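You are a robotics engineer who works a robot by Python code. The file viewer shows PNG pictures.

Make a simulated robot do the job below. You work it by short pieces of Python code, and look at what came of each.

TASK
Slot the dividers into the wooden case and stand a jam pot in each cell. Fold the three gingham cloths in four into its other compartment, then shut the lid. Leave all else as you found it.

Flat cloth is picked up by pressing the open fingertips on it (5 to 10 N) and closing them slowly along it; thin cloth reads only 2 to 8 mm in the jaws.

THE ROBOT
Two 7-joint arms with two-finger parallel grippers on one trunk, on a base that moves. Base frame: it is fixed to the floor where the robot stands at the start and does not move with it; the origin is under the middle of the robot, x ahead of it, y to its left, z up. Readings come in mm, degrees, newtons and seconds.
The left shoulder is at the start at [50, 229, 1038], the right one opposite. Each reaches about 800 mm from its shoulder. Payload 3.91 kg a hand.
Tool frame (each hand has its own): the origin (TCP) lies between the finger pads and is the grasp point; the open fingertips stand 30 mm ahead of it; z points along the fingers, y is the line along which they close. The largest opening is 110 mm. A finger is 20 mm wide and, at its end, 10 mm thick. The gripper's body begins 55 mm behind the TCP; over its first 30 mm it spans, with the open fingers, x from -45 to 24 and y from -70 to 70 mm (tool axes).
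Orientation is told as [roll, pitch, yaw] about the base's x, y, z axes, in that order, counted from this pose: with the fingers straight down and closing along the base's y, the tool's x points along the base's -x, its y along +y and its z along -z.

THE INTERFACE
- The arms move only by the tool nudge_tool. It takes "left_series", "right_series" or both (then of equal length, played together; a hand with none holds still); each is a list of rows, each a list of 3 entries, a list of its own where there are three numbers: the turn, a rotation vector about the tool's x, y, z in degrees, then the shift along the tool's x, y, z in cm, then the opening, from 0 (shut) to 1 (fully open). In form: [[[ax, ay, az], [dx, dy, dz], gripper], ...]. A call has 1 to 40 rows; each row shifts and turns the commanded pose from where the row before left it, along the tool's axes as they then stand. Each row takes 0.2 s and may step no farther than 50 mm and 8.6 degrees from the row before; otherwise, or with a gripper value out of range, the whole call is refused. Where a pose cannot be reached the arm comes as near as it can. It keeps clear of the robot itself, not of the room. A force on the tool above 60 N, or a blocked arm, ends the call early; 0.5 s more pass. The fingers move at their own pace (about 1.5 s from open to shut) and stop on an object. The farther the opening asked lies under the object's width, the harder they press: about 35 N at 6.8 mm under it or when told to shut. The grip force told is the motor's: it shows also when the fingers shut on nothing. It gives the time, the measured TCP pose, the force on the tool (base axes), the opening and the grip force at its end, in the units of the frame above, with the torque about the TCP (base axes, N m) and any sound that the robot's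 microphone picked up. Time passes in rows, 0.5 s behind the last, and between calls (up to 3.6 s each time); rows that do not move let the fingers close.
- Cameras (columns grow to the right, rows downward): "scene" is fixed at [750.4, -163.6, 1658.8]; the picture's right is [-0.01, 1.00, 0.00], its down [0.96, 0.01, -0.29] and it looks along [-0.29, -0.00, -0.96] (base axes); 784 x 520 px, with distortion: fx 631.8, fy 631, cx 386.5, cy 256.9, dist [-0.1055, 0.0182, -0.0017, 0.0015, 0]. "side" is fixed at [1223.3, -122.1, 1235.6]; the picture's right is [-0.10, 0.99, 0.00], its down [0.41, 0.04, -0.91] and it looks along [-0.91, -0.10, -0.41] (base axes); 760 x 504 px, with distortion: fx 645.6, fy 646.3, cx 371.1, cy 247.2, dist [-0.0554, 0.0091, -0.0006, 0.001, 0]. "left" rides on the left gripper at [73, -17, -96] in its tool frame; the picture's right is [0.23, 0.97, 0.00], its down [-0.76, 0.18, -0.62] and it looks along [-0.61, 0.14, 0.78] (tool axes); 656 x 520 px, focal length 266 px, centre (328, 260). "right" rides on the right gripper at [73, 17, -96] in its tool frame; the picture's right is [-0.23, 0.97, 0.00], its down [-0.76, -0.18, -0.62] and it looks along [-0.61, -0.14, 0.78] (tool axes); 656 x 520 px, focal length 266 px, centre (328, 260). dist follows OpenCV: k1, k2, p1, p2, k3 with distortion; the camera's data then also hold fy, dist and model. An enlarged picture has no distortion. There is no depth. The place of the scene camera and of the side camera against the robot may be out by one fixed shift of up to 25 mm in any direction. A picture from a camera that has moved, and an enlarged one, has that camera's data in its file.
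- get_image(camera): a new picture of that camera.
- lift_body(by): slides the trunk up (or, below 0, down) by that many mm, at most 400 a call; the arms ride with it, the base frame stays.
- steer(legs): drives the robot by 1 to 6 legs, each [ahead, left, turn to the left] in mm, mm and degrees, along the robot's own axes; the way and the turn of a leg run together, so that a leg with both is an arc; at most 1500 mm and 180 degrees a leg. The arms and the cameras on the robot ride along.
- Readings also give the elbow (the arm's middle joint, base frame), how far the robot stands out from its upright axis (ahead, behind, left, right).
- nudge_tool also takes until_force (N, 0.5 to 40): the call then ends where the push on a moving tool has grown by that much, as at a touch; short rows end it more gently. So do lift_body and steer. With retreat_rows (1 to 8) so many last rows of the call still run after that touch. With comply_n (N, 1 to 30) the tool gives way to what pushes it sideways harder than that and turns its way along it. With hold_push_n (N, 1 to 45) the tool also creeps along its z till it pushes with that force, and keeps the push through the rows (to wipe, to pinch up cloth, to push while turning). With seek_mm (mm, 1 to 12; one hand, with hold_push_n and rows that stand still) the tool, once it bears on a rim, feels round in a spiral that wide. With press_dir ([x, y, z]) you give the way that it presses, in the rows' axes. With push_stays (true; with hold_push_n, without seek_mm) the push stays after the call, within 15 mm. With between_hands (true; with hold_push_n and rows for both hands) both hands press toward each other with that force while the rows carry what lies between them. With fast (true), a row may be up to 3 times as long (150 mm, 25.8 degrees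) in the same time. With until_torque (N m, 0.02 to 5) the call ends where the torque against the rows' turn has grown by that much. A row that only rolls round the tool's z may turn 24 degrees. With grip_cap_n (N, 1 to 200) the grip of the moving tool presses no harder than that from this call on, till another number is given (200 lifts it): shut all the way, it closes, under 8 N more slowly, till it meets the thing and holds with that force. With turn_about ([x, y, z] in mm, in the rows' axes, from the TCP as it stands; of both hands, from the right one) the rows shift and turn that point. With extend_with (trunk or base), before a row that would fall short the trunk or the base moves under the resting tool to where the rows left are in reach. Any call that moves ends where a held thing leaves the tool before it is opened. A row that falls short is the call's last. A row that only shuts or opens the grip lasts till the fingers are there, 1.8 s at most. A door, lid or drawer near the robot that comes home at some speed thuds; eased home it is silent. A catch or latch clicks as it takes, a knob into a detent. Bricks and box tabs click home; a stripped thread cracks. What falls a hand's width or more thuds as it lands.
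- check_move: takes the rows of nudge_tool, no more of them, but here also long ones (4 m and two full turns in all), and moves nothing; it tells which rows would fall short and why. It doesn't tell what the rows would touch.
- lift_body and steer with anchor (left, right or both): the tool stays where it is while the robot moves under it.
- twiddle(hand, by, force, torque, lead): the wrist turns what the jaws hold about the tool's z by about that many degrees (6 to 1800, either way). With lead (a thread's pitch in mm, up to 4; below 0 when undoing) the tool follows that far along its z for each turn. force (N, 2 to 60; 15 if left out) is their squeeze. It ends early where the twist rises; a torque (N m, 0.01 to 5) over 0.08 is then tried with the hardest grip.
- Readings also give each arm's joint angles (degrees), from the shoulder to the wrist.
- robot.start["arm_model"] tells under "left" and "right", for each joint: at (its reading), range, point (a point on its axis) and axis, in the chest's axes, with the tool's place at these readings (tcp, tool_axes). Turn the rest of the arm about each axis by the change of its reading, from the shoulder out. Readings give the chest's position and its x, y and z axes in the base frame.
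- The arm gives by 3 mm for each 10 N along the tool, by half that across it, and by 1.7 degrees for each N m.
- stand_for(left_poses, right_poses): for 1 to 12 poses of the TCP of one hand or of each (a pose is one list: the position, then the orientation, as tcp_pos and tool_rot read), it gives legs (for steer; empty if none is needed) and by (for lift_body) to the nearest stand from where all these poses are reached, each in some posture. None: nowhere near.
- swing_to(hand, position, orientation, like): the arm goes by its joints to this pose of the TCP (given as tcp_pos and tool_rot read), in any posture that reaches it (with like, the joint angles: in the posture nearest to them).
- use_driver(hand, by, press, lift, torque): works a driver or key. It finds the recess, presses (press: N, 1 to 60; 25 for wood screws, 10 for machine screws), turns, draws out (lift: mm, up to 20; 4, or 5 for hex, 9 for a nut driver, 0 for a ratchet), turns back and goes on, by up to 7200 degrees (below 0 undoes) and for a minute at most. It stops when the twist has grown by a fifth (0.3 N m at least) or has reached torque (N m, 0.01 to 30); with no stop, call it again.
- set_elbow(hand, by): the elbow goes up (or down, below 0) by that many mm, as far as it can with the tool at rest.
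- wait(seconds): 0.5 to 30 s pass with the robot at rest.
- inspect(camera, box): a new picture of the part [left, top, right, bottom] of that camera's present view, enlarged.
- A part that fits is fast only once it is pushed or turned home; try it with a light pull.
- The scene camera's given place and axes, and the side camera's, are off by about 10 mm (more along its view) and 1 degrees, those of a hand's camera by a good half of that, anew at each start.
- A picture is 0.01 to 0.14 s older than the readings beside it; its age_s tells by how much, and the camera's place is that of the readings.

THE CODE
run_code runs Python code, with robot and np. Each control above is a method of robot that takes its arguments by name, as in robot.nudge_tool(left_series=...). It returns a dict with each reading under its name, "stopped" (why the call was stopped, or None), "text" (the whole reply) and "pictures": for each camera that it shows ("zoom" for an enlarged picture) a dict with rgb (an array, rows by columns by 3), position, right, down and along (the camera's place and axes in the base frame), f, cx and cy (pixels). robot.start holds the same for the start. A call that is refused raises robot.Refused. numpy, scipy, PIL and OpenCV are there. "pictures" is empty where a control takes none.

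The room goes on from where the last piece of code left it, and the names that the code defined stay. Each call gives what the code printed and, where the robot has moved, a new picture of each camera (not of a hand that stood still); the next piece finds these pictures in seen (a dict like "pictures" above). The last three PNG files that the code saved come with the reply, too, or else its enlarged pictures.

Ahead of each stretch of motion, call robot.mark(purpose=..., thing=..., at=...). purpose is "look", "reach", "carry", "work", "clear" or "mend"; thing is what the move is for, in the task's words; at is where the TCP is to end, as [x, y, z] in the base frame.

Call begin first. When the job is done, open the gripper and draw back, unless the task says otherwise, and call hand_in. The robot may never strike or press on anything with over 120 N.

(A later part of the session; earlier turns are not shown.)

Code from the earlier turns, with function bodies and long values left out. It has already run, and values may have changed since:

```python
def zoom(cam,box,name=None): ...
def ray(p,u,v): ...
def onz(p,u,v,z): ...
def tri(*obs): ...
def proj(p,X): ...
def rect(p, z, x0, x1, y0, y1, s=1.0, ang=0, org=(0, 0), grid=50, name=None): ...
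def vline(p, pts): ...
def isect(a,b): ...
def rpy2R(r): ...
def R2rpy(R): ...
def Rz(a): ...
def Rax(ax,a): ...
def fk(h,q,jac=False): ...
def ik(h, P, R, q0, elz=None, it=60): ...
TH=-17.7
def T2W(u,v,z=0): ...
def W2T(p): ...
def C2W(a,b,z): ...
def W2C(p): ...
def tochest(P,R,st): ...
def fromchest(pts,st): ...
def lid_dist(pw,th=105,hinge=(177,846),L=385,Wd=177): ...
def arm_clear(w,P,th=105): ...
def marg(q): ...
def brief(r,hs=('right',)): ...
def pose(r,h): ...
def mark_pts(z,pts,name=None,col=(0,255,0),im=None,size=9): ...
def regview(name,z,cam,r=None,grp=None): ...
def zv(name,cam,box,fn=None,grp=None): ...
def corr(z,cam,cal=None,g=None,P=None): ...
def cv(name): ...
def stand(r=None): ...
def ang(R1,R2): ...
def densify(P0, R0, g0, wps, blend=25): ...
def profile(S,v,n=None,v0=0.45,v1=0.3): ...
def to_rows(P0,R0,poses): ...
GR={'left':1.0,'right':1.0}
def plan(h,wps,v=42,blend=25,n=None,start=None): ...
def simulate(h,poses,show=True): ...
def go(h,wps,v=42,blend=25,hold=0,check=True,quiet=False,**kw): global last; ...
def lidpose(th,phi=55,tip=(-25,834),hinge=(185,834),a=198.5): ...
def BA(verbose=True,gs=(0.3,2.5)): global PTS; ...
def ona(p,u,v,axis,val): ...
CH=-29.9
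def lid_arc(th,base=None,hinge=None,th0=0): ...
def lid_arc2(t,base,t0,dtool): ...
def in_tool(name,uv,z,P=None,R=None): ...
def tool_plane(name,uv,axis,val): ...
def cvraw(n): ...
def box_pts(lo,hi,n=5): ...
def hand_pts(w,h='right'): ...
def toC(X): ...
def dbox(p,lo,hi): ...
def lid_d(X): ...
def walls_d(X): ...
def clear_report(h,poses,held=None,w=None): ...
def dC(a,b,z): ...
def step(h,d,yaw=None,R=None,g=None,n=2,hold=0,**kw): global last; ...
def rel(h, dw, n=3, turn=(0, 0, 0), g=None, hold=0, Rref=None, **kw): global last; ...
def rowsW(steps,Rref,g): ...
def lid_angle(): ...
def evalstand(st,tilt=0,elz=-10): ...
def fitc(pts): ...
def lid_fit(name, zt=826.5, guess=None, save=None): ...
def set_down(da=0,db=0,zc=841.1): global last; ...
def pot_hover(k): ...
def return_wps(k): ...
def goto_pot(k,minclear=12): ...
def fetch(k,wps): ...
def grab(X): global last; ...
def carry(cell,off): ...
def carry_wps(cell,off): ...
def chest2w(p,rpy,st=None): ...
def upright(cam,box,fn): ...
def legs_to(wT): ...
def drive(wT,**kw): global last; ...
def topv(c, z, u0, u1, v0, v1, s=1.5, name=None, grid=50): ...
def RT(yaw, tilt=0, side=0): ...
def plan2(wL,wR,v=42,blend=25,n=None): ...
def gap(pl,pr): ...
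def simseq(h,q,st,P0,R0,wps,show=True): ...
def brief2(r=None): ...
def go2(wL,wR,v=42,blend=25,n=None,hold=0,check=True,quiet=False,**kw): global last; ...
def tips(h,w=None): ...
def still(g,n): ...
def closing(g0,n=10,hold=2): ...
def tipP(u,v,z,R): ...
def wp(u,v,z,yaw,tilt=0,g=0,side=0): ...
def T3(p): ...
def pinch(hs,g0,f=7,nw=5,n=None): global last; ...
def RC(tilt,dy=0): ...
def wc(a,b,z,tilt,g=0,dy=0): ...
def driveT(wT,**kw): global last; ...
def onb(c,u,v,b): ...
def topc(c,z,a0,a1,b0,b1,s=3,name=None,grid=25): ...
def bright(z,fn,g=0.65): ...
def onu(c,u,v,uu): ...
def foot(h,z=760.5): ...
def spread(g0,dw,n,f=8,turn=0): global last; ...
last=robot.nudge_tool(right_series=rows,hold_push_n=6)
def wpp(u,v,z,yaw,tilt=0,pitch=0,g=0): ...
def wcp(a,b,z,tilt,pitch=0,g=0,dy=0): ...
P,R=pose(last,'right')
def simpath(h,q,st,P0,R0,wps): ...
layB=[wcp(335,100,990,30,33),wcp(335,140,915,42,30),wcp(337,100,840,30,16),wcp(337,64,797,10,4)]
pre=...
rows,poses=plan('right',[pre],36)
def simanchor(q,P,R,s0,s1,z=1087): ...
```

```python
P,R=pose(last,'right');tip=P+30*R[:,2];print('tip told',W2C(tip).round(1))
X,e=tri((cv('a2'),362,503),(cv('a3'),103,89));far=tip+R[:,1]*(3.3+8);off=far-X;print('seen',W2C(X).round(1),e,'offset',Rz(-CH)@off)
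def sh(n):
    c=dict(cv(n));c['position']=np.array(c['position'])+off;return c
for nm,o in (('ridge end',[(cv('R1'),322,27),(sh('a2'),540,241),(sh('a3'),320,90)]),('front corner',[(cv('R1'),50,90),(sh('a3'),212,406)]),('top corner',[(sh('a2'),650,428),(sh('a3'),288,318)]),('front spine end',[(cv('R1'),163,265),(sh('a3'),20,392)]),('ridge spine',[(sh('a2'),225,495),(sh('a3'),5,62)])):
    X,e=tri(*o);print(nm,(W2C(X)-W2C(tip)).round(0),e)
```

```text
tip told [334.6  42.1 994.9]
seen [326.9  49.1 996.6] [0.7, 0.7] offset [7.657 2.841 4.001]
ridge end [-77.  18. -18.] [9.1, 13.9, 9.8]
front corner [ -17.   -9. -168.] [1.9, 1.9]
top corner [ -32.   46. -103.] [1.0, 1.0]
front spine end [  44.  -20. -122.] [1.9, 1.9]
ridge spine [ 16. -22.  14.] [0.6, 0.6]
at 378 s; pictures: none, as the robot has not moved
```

```python
driveT([(352,-349,147)],anchor='right')
layB=[wcp(298,110,988,38,33),wcp(283,115,934,45,32),wcp(283,158,923,50,30),wcp(290,150,903,48,26),wcp(318,116,852,36,14),wcp(336,62,799,12,3)]
rows,poses=plan('right',layB,17,12);print(len(rows));o=simulate('right',poses);print('min j4',min(x[0][3] for x in o))
print([int(walls_d(p+hand_pts(7)@r.T).min()) for p,r,g in poses],[int(lid_d(p+hand_pts(7)@r.T).min()) for p,r,g in poses])
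print(robot.check_move(right_series=rows)['text'])
```

```text
[[ 4.  7. 20.]]
t=382.0 stopped=None baseT=[ 349.1 -354.5] hd=147.3 chestz=1089.0
 left: T=[-111.2 -299.3  952.9] tip=[-111.1 -299.5  922.9] z=[0.003, -0.008, -1.0] x=[-0.546, -0.838, 0.005] F=[-0.1 -0.3  0. ] w=47.2 g=0.1
    q=[90.5, 51.0, -80.4, 112.6, -85.6, 99.6, 151.8] elb=[-117. -594. 1094.]
 right: T=[ 420.2  441.  1016.4] tip=[439.7 449.3 995.1] z=[0.649, 0.276, -0.709] x=[-0.738, 0.451, -0.502] F=[ 0.6  0.6 -0.5] w=6.6 g=34.9
    q=[127.5, 68.7, -134.3, 62.3, -117.0, 104.3, -27.9] elb=[ 497.  164. 1154.]
  stops so far: 1
28
sim end q [ 104.088   80.307 -126.733   52.935  -84.636   66.342  -46.956] max err 0.0 0.0 elbow [ 858.519 -741.456 1093.959]
min j4 24.128965389207142
[147, 149, 152, 156, 156, 142, 123, 105, 91, 84, 77, 68, 62, 60, 58, 53, 47, 41, 38, 37, 36, 35, 35, 35, 32, 26, 23, 21] [162, 150, 135, 120, 106, 98, 93, 88, 78, 62, 47, 43, 45, 48, 51, 55, 58, 62, 65, 70, 75, 82, 88, 94, 94, 94, 94, 94]
every row is in reach
at 382 s; pictures: scene, left, side
```

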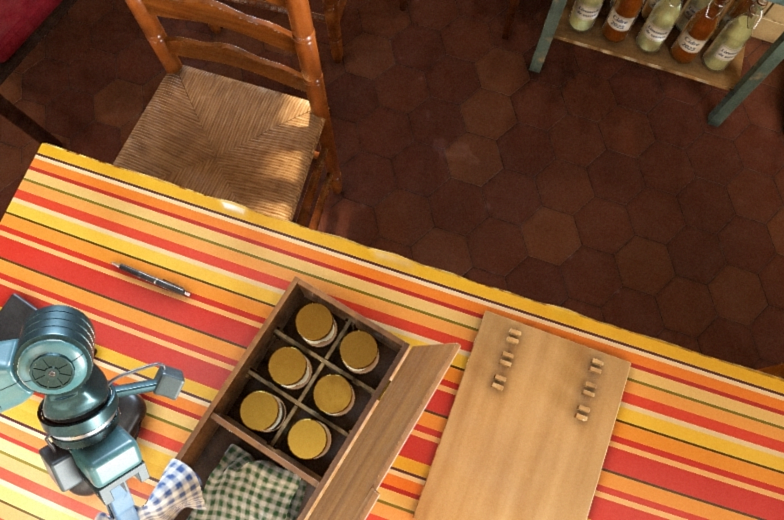

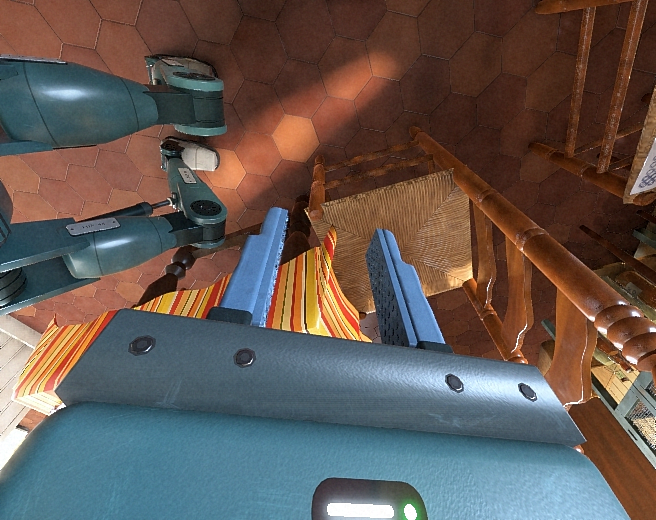

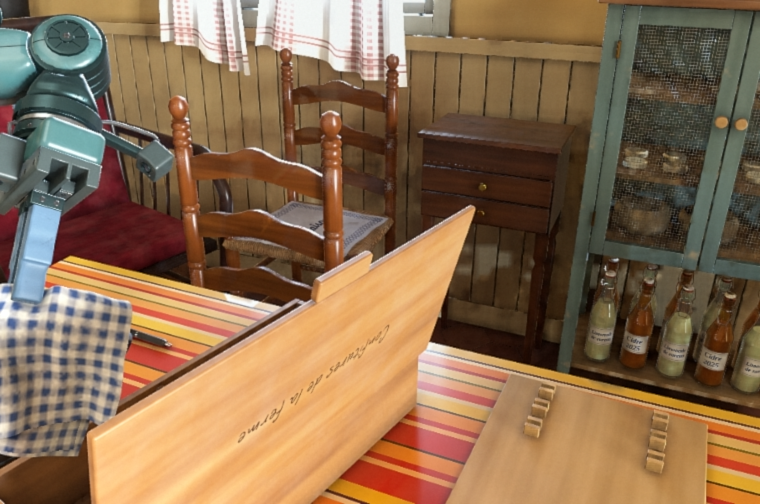

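```python
r=go('right',[wcp(298,110,988,38,33),wcp(283,115,940,45,32)],v=22,blend=20,quiet=True);brief2()
zv('R1','right',[130,0,500,300],'z1.png');bright(zv('a2','scene',[130,370,340,520]),'z2.png',0.75);bright(zv('a3','side',[20,280,240,470]),'z3.png',0.7)
```

```text
t=384.5 stopped=None baseT=[ 349.  -354.6] hd=147.3 chestz=1089.1
 left: T=[-111.1 -299.4  952.9] tip=[-111.1 -299.6  922.9] z=[0.003, -0.008, -1.0] x=[-0.546, -0.838, 0.005] F=[-0.1 -0.4  0.3] w=47.2 g=0.0
    q=[90.5, 51.0, -80.4, 112.6, -85.6, 99.5, 151.8] elb=[-118. -594. 1094.]
 right: T=[385.4 517.3 957.6] tip=[404.7 531.6 939.7] z=[0.645, 0.476, -0.598] x=[-0.751, 0.543, -0.376] F=[ 0.8  0.7 -0.5] w=6.6 g=35.1
    q=[101.3, 58.2, -121.4, 40.9, -123.1, 84.3, -20.5] elb=[ 424.  176. 1114.]
  right joints allow a turn about the tool's z of: [190.0, -150.0] | stops so far: 1
at 385 s; pictures: scene, right, side, z1.png, z2.png, z3.png
```

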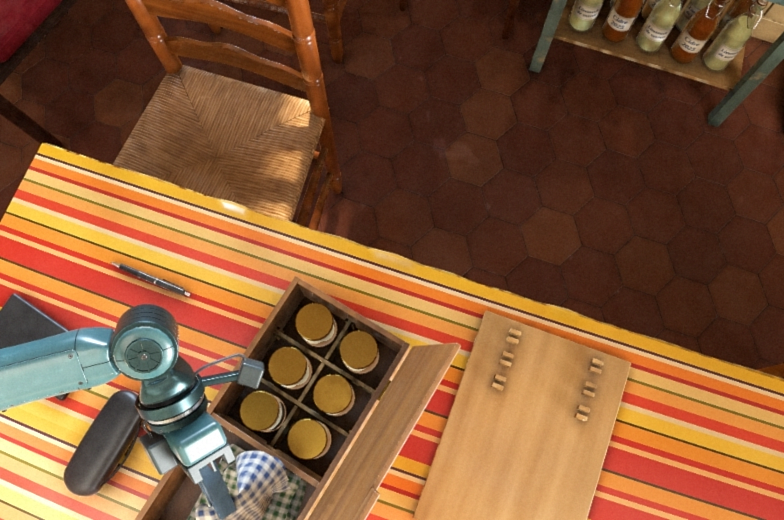

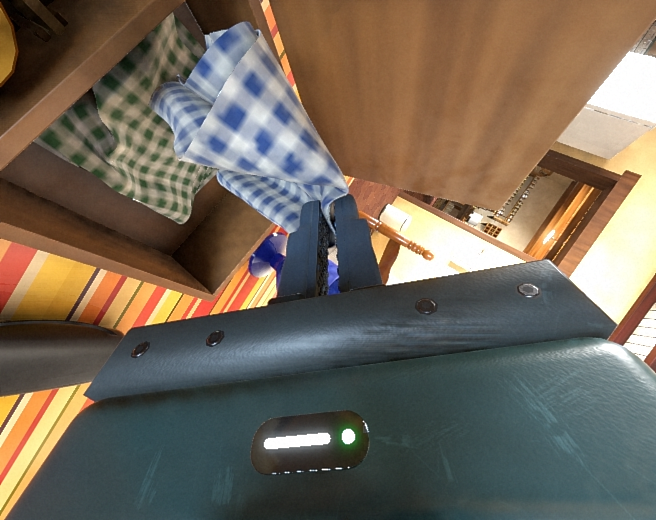

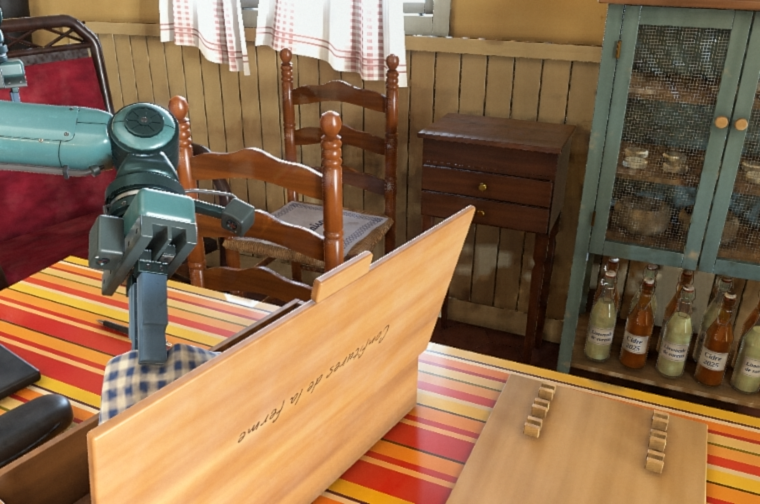

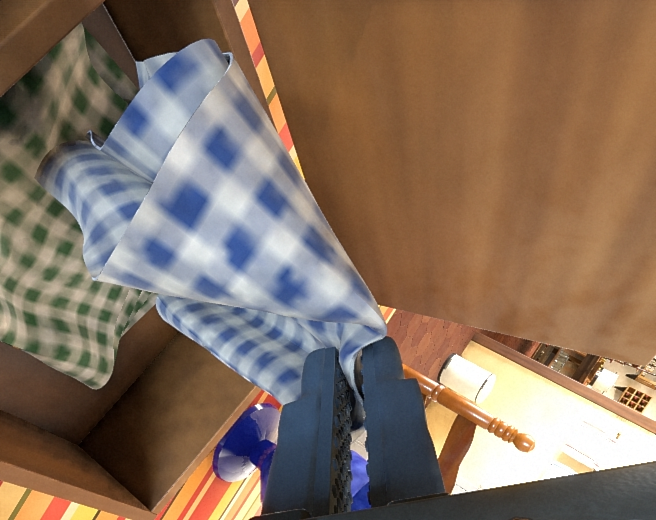

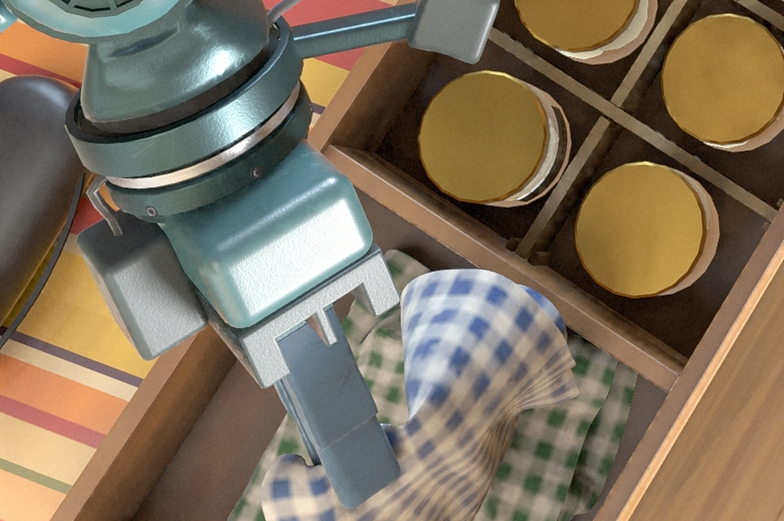

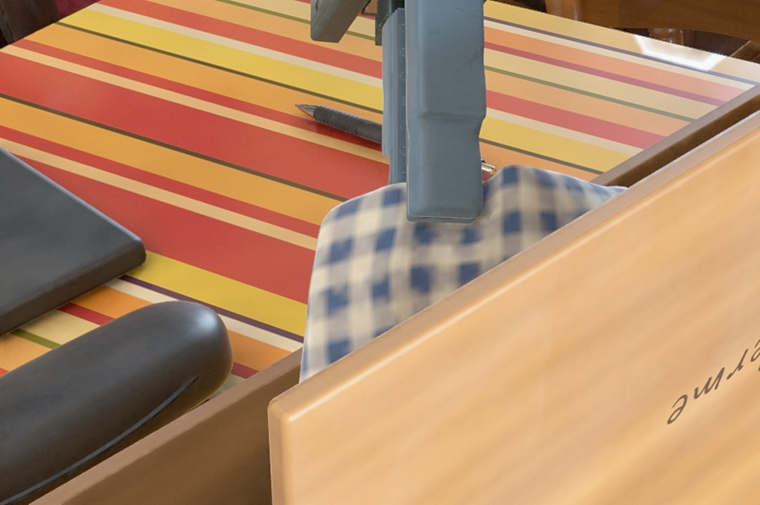

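```python
def wcq(a,b,z,dy,p,rho,g=0):
    R=Rz(CH-TH)@RT(dy)@Rax([0,1,0],-p)@Rax([1,0,0],-rho);return (C2W(a,b,z)-30*R[:,2],R,g)
print((Rz(-CH)@wcq(0,0,0,20,40,12)[1]).round(2))
up=[wcq(292,100,992,-62,40,20),wcq(265,66,992,18,42,10)]
layC=[wcq(258,56,928,18,38,15),wcq(290,85,872,11,32,22),wcq(340,128,803,0,22,12)]
rows,poses=plan('right',up+layC,30,15);print(len(rows));o=simulate('right',poses);print(np.array([x[0] for x in o])[::3].round())
print([int(walls_d(p+hand_pts(7)@r.T).min()) for p,r,g in poses],[int(lid_d(p+hand_pts(7)@r.T).min()) for p,r,g in poses])
print(robot.check_move(right_series=rows[:40])['text'])
```

```text
[[ 0.26 -0.87 -0.41]
 [-0.72 -0.46  0.52]
 [-0.64  0.16 -0.75]]
33
sim end q [ 108.416   78.638 -145.132   40.815  -54.818   44.988 -160.075] max err 0.0 0.0 elbow [ 854.474 -738.451 1096.358]
[[ 103.   60. -122.   43. -124.   85.  -23.]
 [ 109.   64. -122.   50. -124.   86.  -38.]
 [ 114.   67. -123.   54. -124.   87.  -55.]
 [ 120.   70. -123.   58. -123.   88.  -73.]
 [ 125.   79. -122.   70. -128.   83.  -84.]
 [ 129.   86. -121.   78. -129.   78.  -98.]
 [ 132.   92. -119.   83. -126.   73. -116.]
 [ 133.   96. -116.   84. -119.   69. -136.]
 [ 132.  100. -120.   82. -109.   61. -148.]
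 [ 131.   99. -130.   69.  -90.   50. -158.]
 [ 121.   85. -146.   50.  -69.   45. -157.]]
[102, 109, 117, 126, 135, 142, 149, 155, 159, 162, 162, 161, 161, 160, 160, 159, 159, 158, 158, 157, 156, 156, 155, 139, 110, 86, 73, 68, 56, 41, 25, 16, 12] [87, 90, 93, 97, 100, 104, 108, 111, 114, 116, 118, 120, 122, 125, 128, 131, 134, 137, 139, 141, 142, 145, 147, 146, 142, 133, 115, 98, 82, 70, 62, 60, 59]
every row is in reach
at 385 s; pictures: scene, side
```

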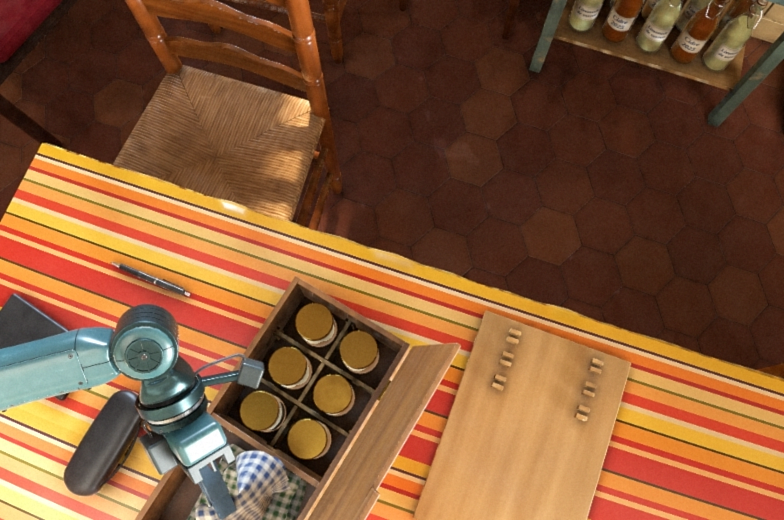

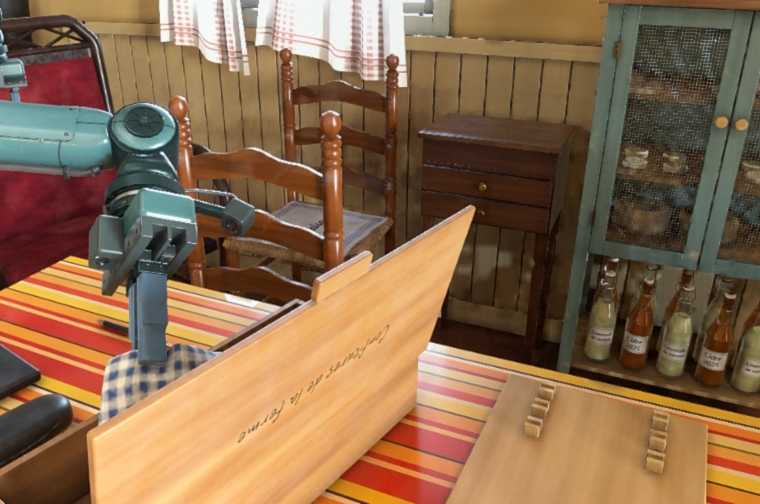

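```python
robot.mark(purpose='carry',thing='the blue gingham cloth',at=[float(x) for x in layC[-1][0]])
r=go('right',up,v=34,blend=20,quiet=True);brief2()
zv('R1','right',[130,0,500,300],'z1.png');bright(zv('a2','scene',[80,370,290,520]),'z2.png',0.75);bright(zv('a3','side',[20,240,240,450]),'z3.png',0.7)
```

```text
t=389.9 stopped=None baseT=[ 349.1 -354.5] hd=147.3 chestz=1089.1
 left: T=[-111.3 -299.3  952.8] tip=[-111.2 -299.5  922.8] z=[0.003, -0.008, -1.0] x=[-0.546, -0.838, 0.005] F=[ 0.1 -0.6  0.2] w=47.2 g=0.0
    q=[90.5, 51.0, -80.4, 112.6, -85.6, 99.5, 151.8] elb=[-117. -594. 1094.]
 right: T=[ 383.5  468.4 1015. ] tip=[376.2 487.6 993.1] z=[-0.241, 0.64, -0.73] x=[0.067, -0.739, -0.67] F=[ 0.7  0.3 -0.8] w=2.4 g=34.7
    q=[127.3, 96.9, -110.2, 82.7, -112.8, 66.1, -145.4] elb=[ 611.  121. 1072.]
  right joints allow a turn about the tool's z of: [320.0, -20.0] | stops so far: 1
at 390 s; pictures: scene, right, side, z1.png, z2.png, z3.png
```

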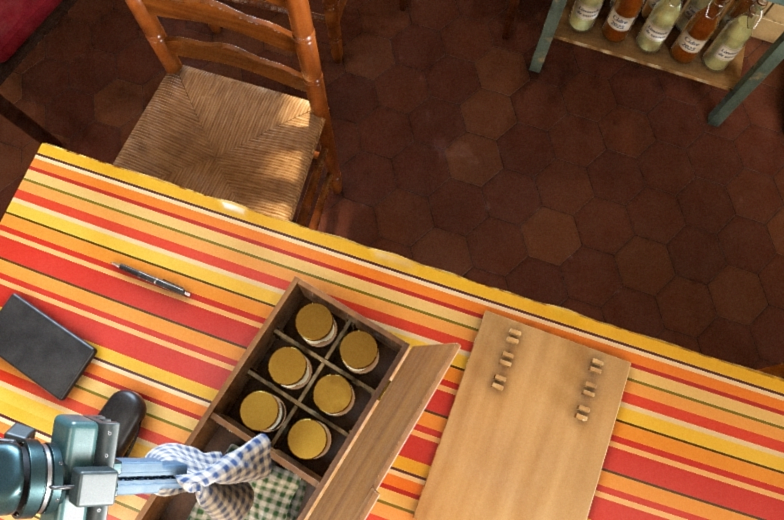

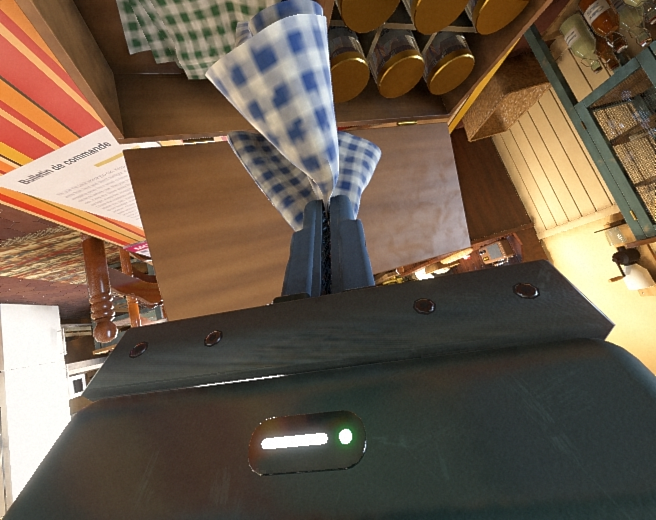

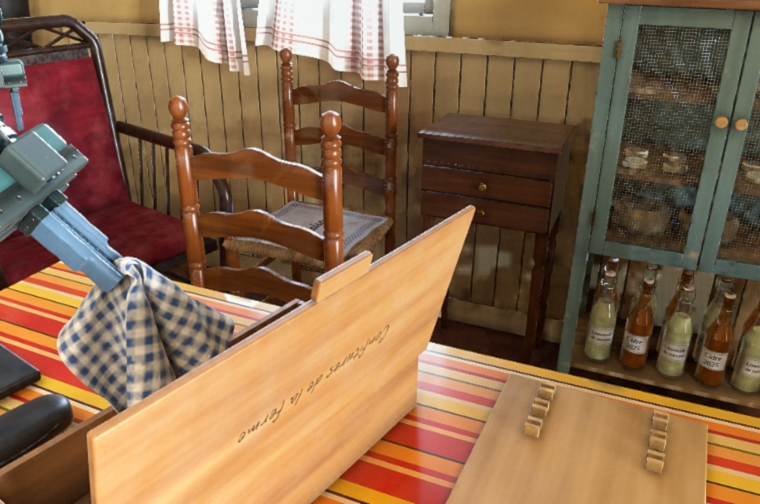

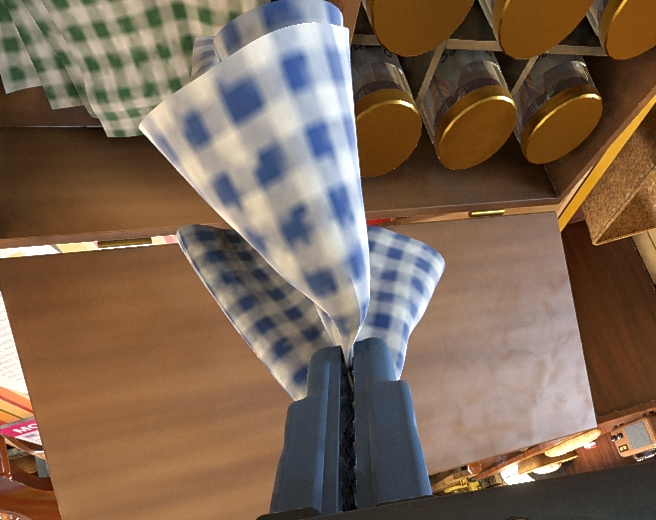

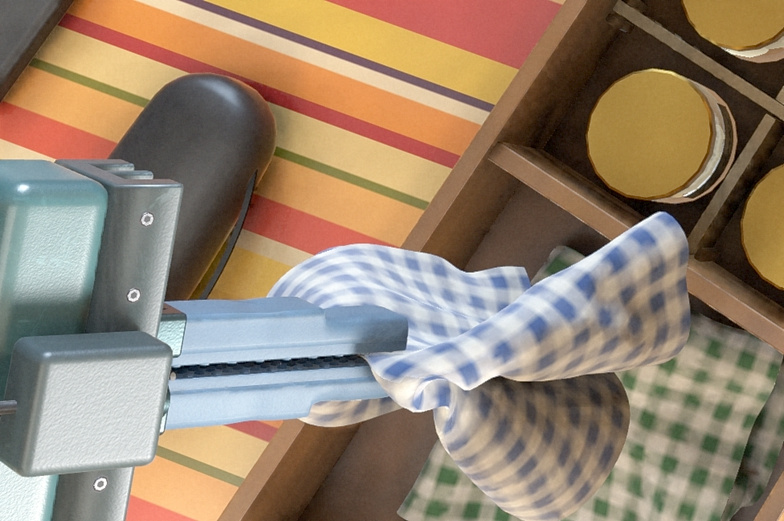

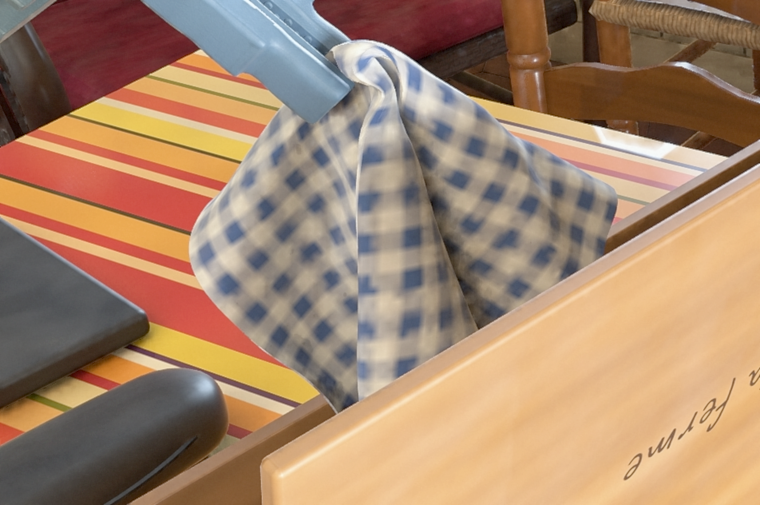

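```python
P,R=pose(last,'right');tip=P+30*R[:,2];print('tip told',W2C(tip).round(1))
X,e=tri((cv('a2'),407,350),(cv('a3'),330,105));print('seen',W2C(X).round(1),e)
print('rim in hand cam',[W2C(onz(cv('R1'),*p,838)).round(0) for p in ((556,200),)], 'green corner',W2C(onz(cv('R1'),110,136,775)).round(0))
off=Rz(CH)@np.array([7,2,3.])
for nm,o in (('corner',[(cv('R1'),197,40),(sh('a2'),525,268)]),('R spine end',[(cv('R1'),442,258),(sh('a2'),668,213),(sh('a3'),617,195)]),('L spine end',[(cv('R1'),180,235),(sh('a2'),575,515)]),('L flute',[(cv('R1'),140,125),(sh('a2'),320,425)]),('ridge end',[(cv('R1'),345,28),(sh('a2'),285,275)]),('ridge end2',[(cv('R1'),345,28),(sh('a3'),192,240)])):
    X,e=tri(*o);print(nm,(W2C(X)-W2C(tip)).round(0),e)
```

```text
tip told [264.6  66.1 993.1]
seen [259.3  64.2 987.9] [3.8, 3.8]
rim in hand cam [array([ 14., 182., 838.])] green corner [324. 179. 775.]
corner [  -1.   -3. -142.] [21.4, 21.4]
R spine end [-76.  41. -63.] [1.5, 2.2, 3.0]
L spine end [  36.   63. -107.] [2.5, 2.5]
L flute [ 48. -25. -69.] [0.2, 0.2]
ridge end [  8. -62. -50.] [3.3, 3.3]
ridge end2 [ 18. -64. -58.] [15.5, 15.5]
at 390 s; pictures: none, as the robot has not moved
```

```python
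wps=[wcq(85,62,992,20,42,10),wcq(108,64,958,18,40,15),wcq(168,104,892,8,33,22),wcq(228,130,856,0,28,25)]
rows,poses=plan('right',wps,24,18);print(len(rows));o=simulate('right',poses);print(np.array([x[0] for x in o])[::3].round())
print([int(walls_d(p+hand_pts(7)@r.T).min()) for p,r,g in poses],[int(lid_d(p+hand_pts(7)@r.T).min()) for p,r,g in poses])
r=go('right',wps,v=22,blend=18,quiet=True);brief2()
zv('R1','right',[200,0,600,320],'z1.png');bright(zv('a2','scene',[150,310,380,500]),'z2.png',0.8);bright(zv('a3','side',[60,260,300,430]),'z3.png',0.7)
```

```text
19
sim end q [  95.042   76.689 -113.797   43.096  -65.627   42.118 -157.228] max err 0.0 0.0 elbow [ 841.056 -728.972 1088.917]
[[ 127.   96. -111.   82. -113.   66. -144.]
 [ 124.   85. -115.   76. -110.   61. -139.]
 [ 118.   73. -117.   67. -105.   56. -136.]
 [ 113.   71. -117.   63.  -99.   50. -138.]
 [ 108.   75. -116.   58.  -89.   45. -143.]
 [ 100.   76. -115.   49.  -75.   42. -152.]
 [  95.   77. -114.   43.  -66.   42. -157.]]
[154, 151, 147, 146, 148, 153, 154, 154, 146, 129, 116, 105, 84, 64, 45, 30, 22, 20, 19] [148, 149, 149, 149, 150, 150, 151, 151, 148, 142, 132, 119, 106, 93, 81, 70, 60, 53, 50]
t=395.0 stopped=None baseT=[ 349.  -354.6] hd=147.3 chestz=1089.6
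 left: T=[-111.2 -299.4  952.8] tip=[-111.2 -299.6  922.8] z=[0.003, -0.008, -1.0] x=[-0.546, -0.838, 0.005] F=[-0.  -0.5  0. ] w=47.2 g=0.2
    q=[90.4, 51.0, -80.4, 112.6, -85.7, 99.5, 151.8] elb=[-118. -595. 1094.]
 right: T=[364.4 542.2 879.4] tip=[354.7 557.4 855.4] z=[-0.325, 0.506, -0.799] x=[-0.179, -0.862, -0.474] F=[ 0.7  0.1 -0.2] w=2.4 g=35.4
    q=[94.5, 76.4, -113.3, 43.1, -65.5, 41.9, -157.8] elb=[ 518.  165. 1089.]
  right joints allow a turn about the tool's z of: [330.0, -10.0] | stops so far: 1
at 395 s; pictures: scene, right, side, z1.png, z2.png, z3.png
```

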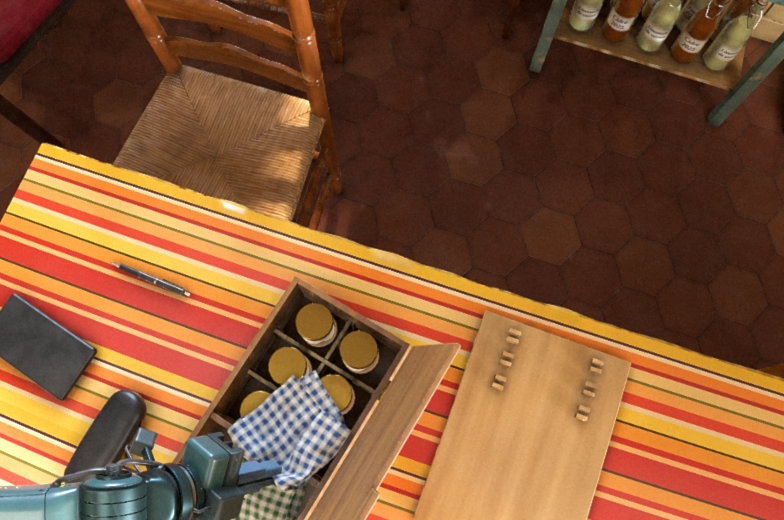

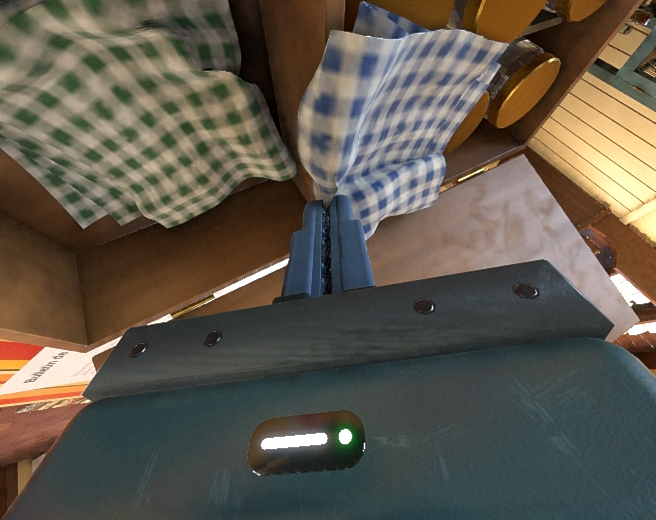

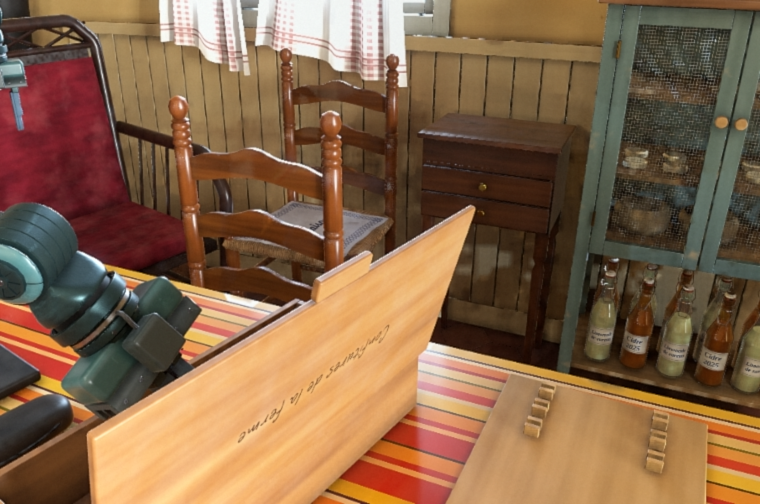

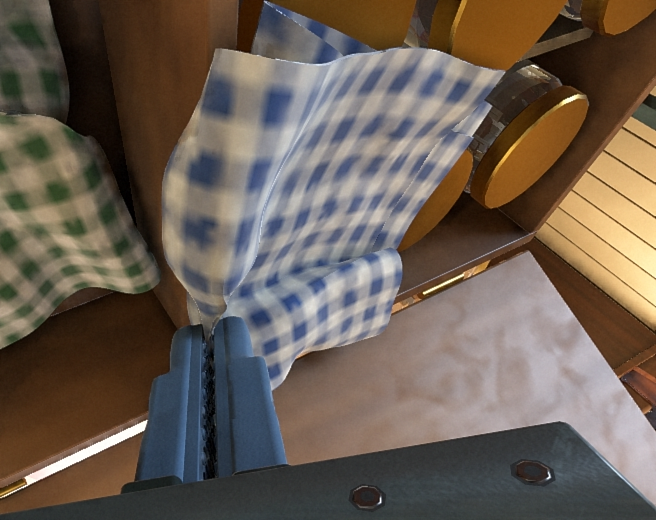

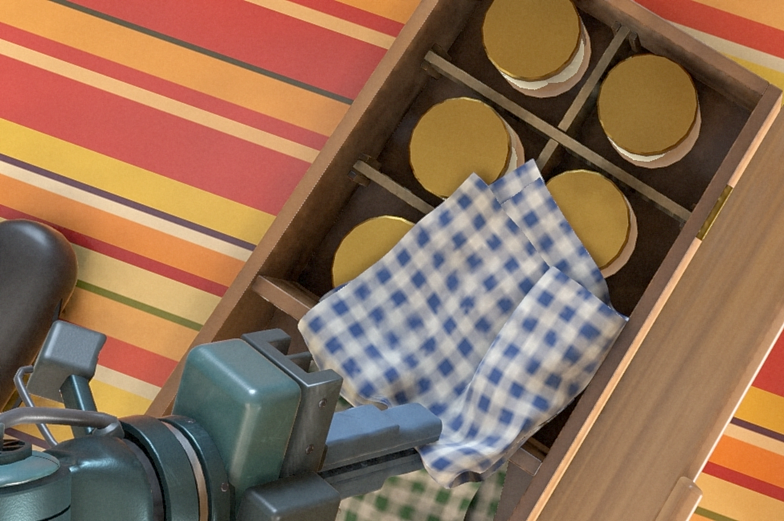

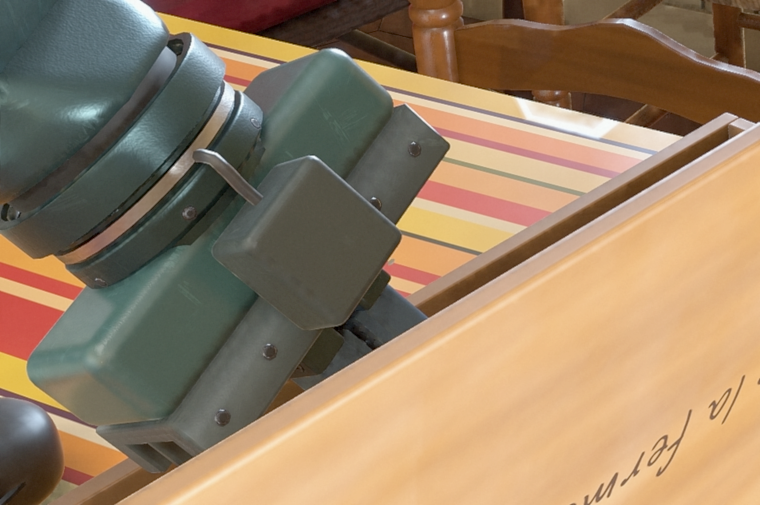

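```python
zv('a2','scene',[215,355,365,500]);topc(cv('a2'),840,70,290,-5,205,3.4,'m1.png');bright(zv('R2','right',[300,0,520,130]),'z1.png',0.7);bright(zv('R3','right',[310,110,480,260]),'z2.png',0.7)
```

```text
at 395 s; pictures: m1.png, z1.png, z2.png
```

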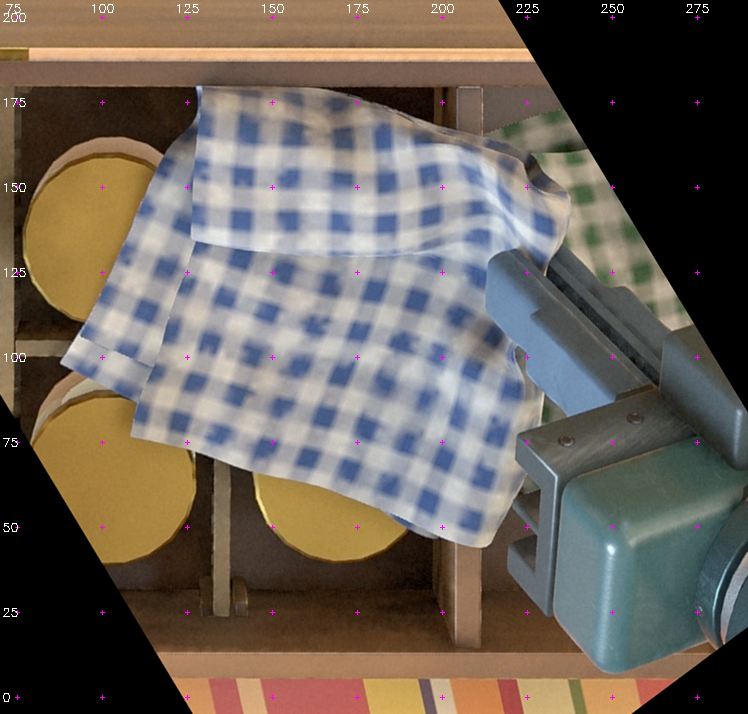

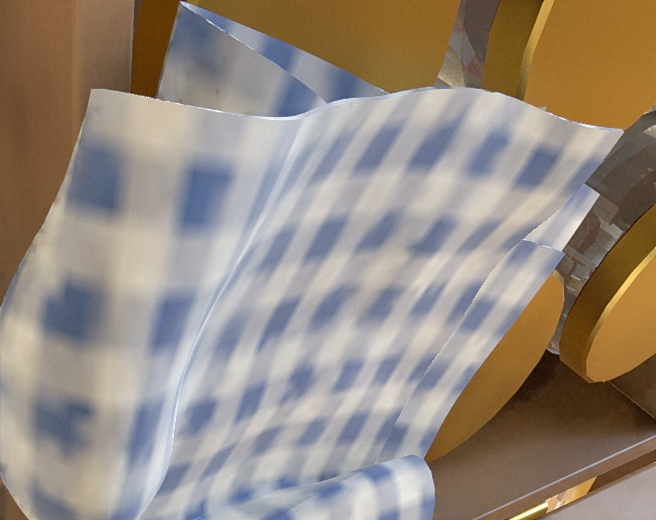

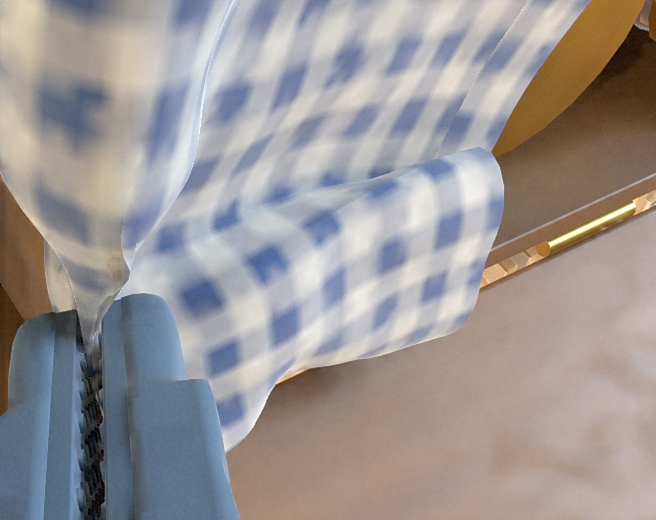

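```python
zv('R4','right',[0,150,330,420],'z1.png');zv('R5','right',[0,0,360,290])
topc(cv('R5'),772,200,410,20,200,3,'m1.png');topc(cv('R4'),838,200,410,100,230,3,'m2.png');
```

```text
at 395 s; pictures: z1.png, m1.png, m2.png
```

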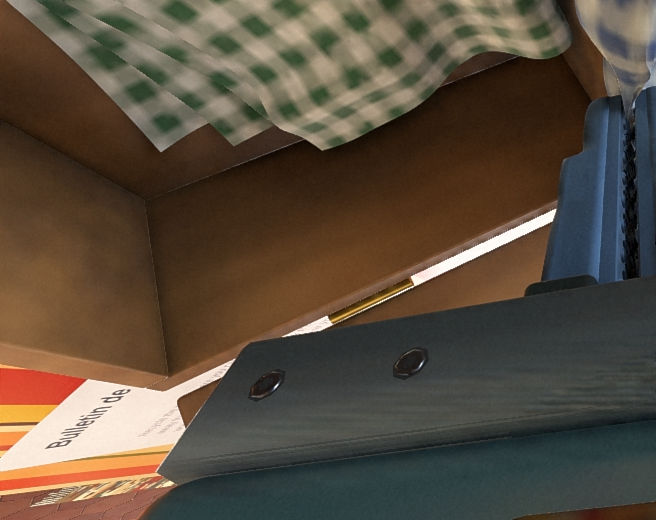

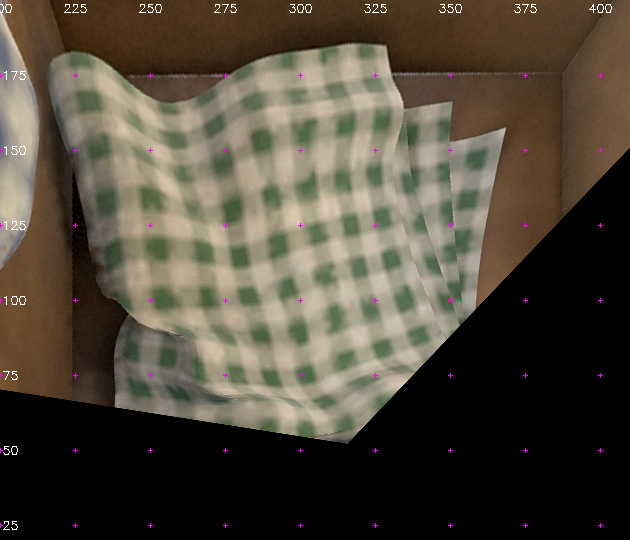

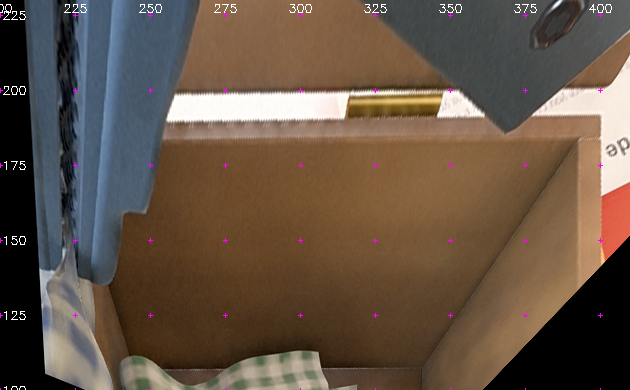

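```python
wps=[wcq(292,126,850,0,28,20),wcq(338,123,830,0,26,11),wcq(359,122,802,0,24,3)]
r=go('right',wps,v=17,blend=20,quiet=True);brief2()
zv('R1','right',[200,0,600,320],'z1.png');bright(zv('a2','scene',[150,380,350,520]),'z2.png',0.7);topc(cv('R1'),790,200,410,20,200,3,'m1.png');
```

```text
t=397.8 stopped=None baseT=[ 349.  -354.6] hd=147.3 chestz=1089.6
 left: T=[-111.1 -299.4  952.9] tip=[-111.1 -299.6  922.9] z=[0.003, -0.008, -1.0] x=[-0.546, -0.838, 0.005] F=[-0.4 -0.3 -0.3] w=47.2 g=0.0
    q=[90.4, 51.0, -80.4, 112.6, -85.7, 99.5, 151.8] elb=[-118. -595. 1094.]
 right: T=[478.8 509.  829.7] tip=[480.  521.  802.2] z=[0.038, 0.399, -0.916] x=[-0.197, -0.896, -0.399] F=[ 0.4  0.6 -0.7] w=2.4 g=35.2
    q=[93.7, 82.7, -116.8, 47.8, -86.0, 52.4, -142.8] elb=[ 551.  155. 1084.]
  right joints allow a turn about the tool's z of: [310.0, -30.0] | stops so far: 1
at 398 s; pictures: scene, right, side, z1.png, z2.png, m1.png
```

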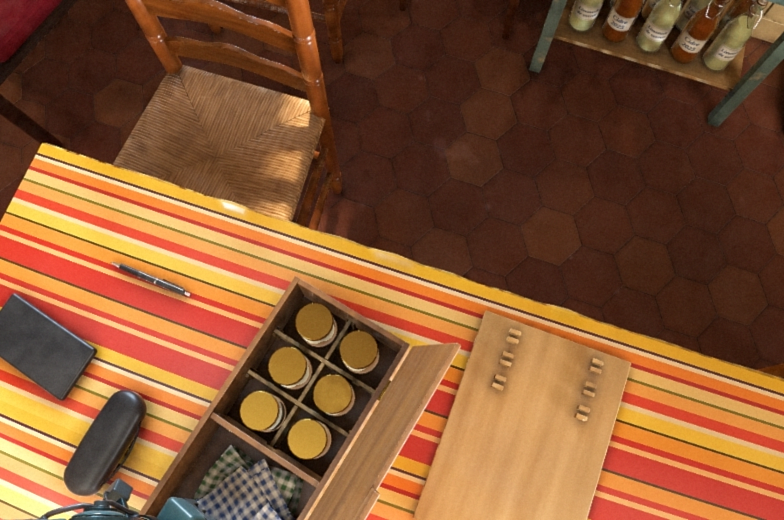

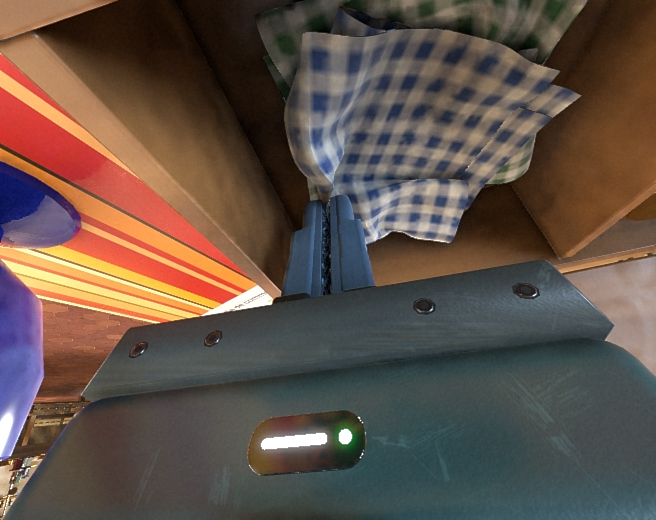

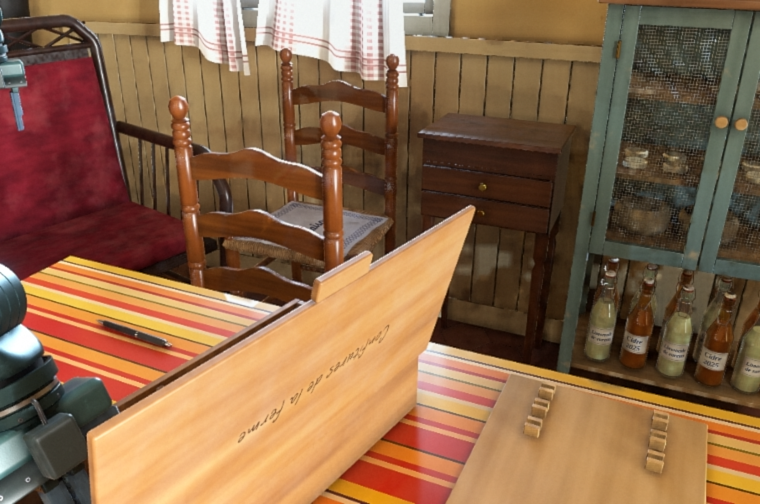

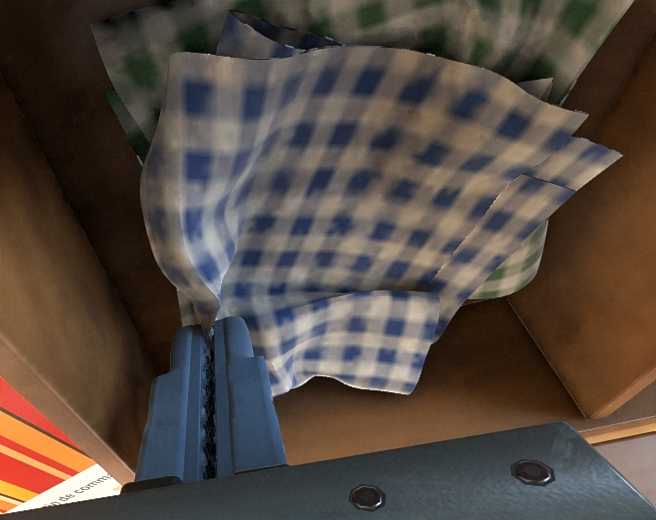

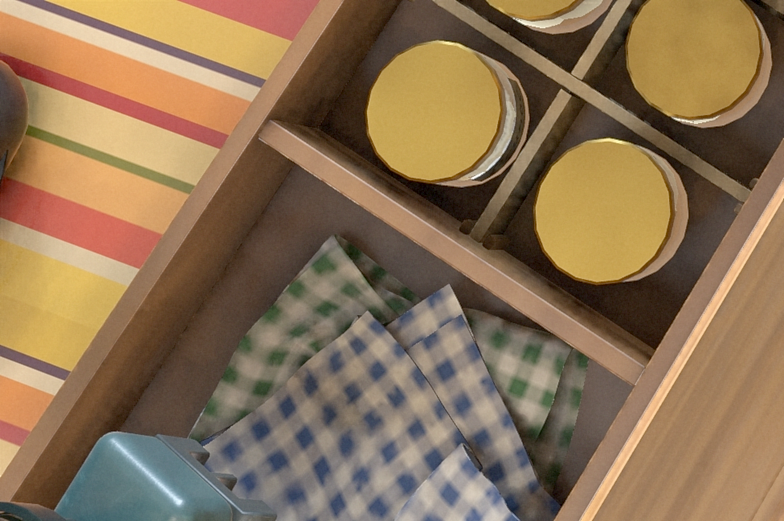

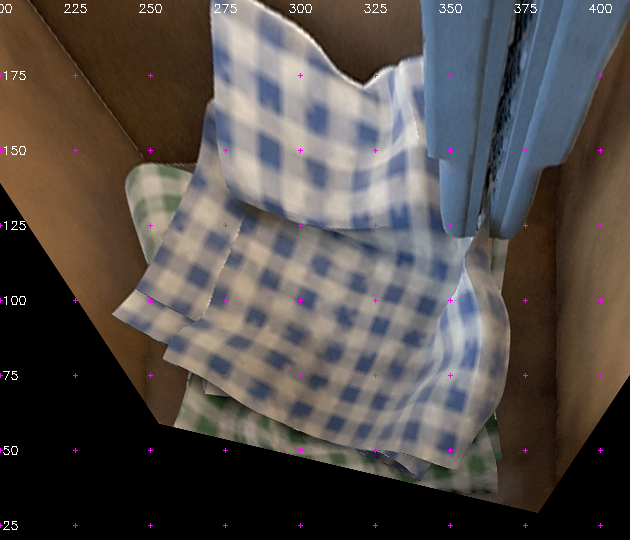

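```python
r=go('right',[wcq(360,111,798,0,24,2)],v=6,quiet=True)
robot.mark(purpose='clear',thing='the blue gingham cloth',at=[float(x) for x in wcq(330,85,905,0,20,0)[0]])
last=robot.nudge_tool(right_series=still(0.17,1));GR['right']=0.17
r=go('right',[wcq(358,95,845,0,24,2,0.17),wcq(325,95,905,0,18,0,0.35)],v=28,quiet=True);brief2()
zv('R1','right',[170,0,530,290],'z1.png');bright(zv('a2','scene',[150,380,350,520]),'z2.png',0.7);topc(cv('R1'),788,200,410,10,200,3.3,'m1.png');
```

```text
t=400.9 stopped=None baseT=[ 349.1 -354.5] hd=147.3 chestz=1089.6
 left: T=[-111.2 -299.3  952.9] tip=[-111.1 -299.5  922.9] z=[0.003, -0.008, -1.0] x=[-0.546, -0.838, 0.005] F=[ 0.1 -0.5 -0.2] w=47.2 g=0.1
    q=[90.4, 51.0, -80.4, 112.6, -85.7, 99.5, 151.8] elb=[-117. -595. 1094.]
 right: T=[439.4 493.7 933. ] tip=[441.4 502.8 904.5] z=[0.067, 0.303, -0.951] x=[-0.201, -0.929, -0.311] F=[ 0.5  0.4 -0.7] w=36.8 g=0.0
    q=[105.5, 80.7, -104.9, 50.1, -99.8, 77.8, -140.7] elb=[ 541.  158. 1103.]
  right joints allow a turn about the tool's z of: [310.0, -30.0] | stops so far: 1
at 401 s; pictures: scene, right, side, z1.png, z2.png, m1.png
```

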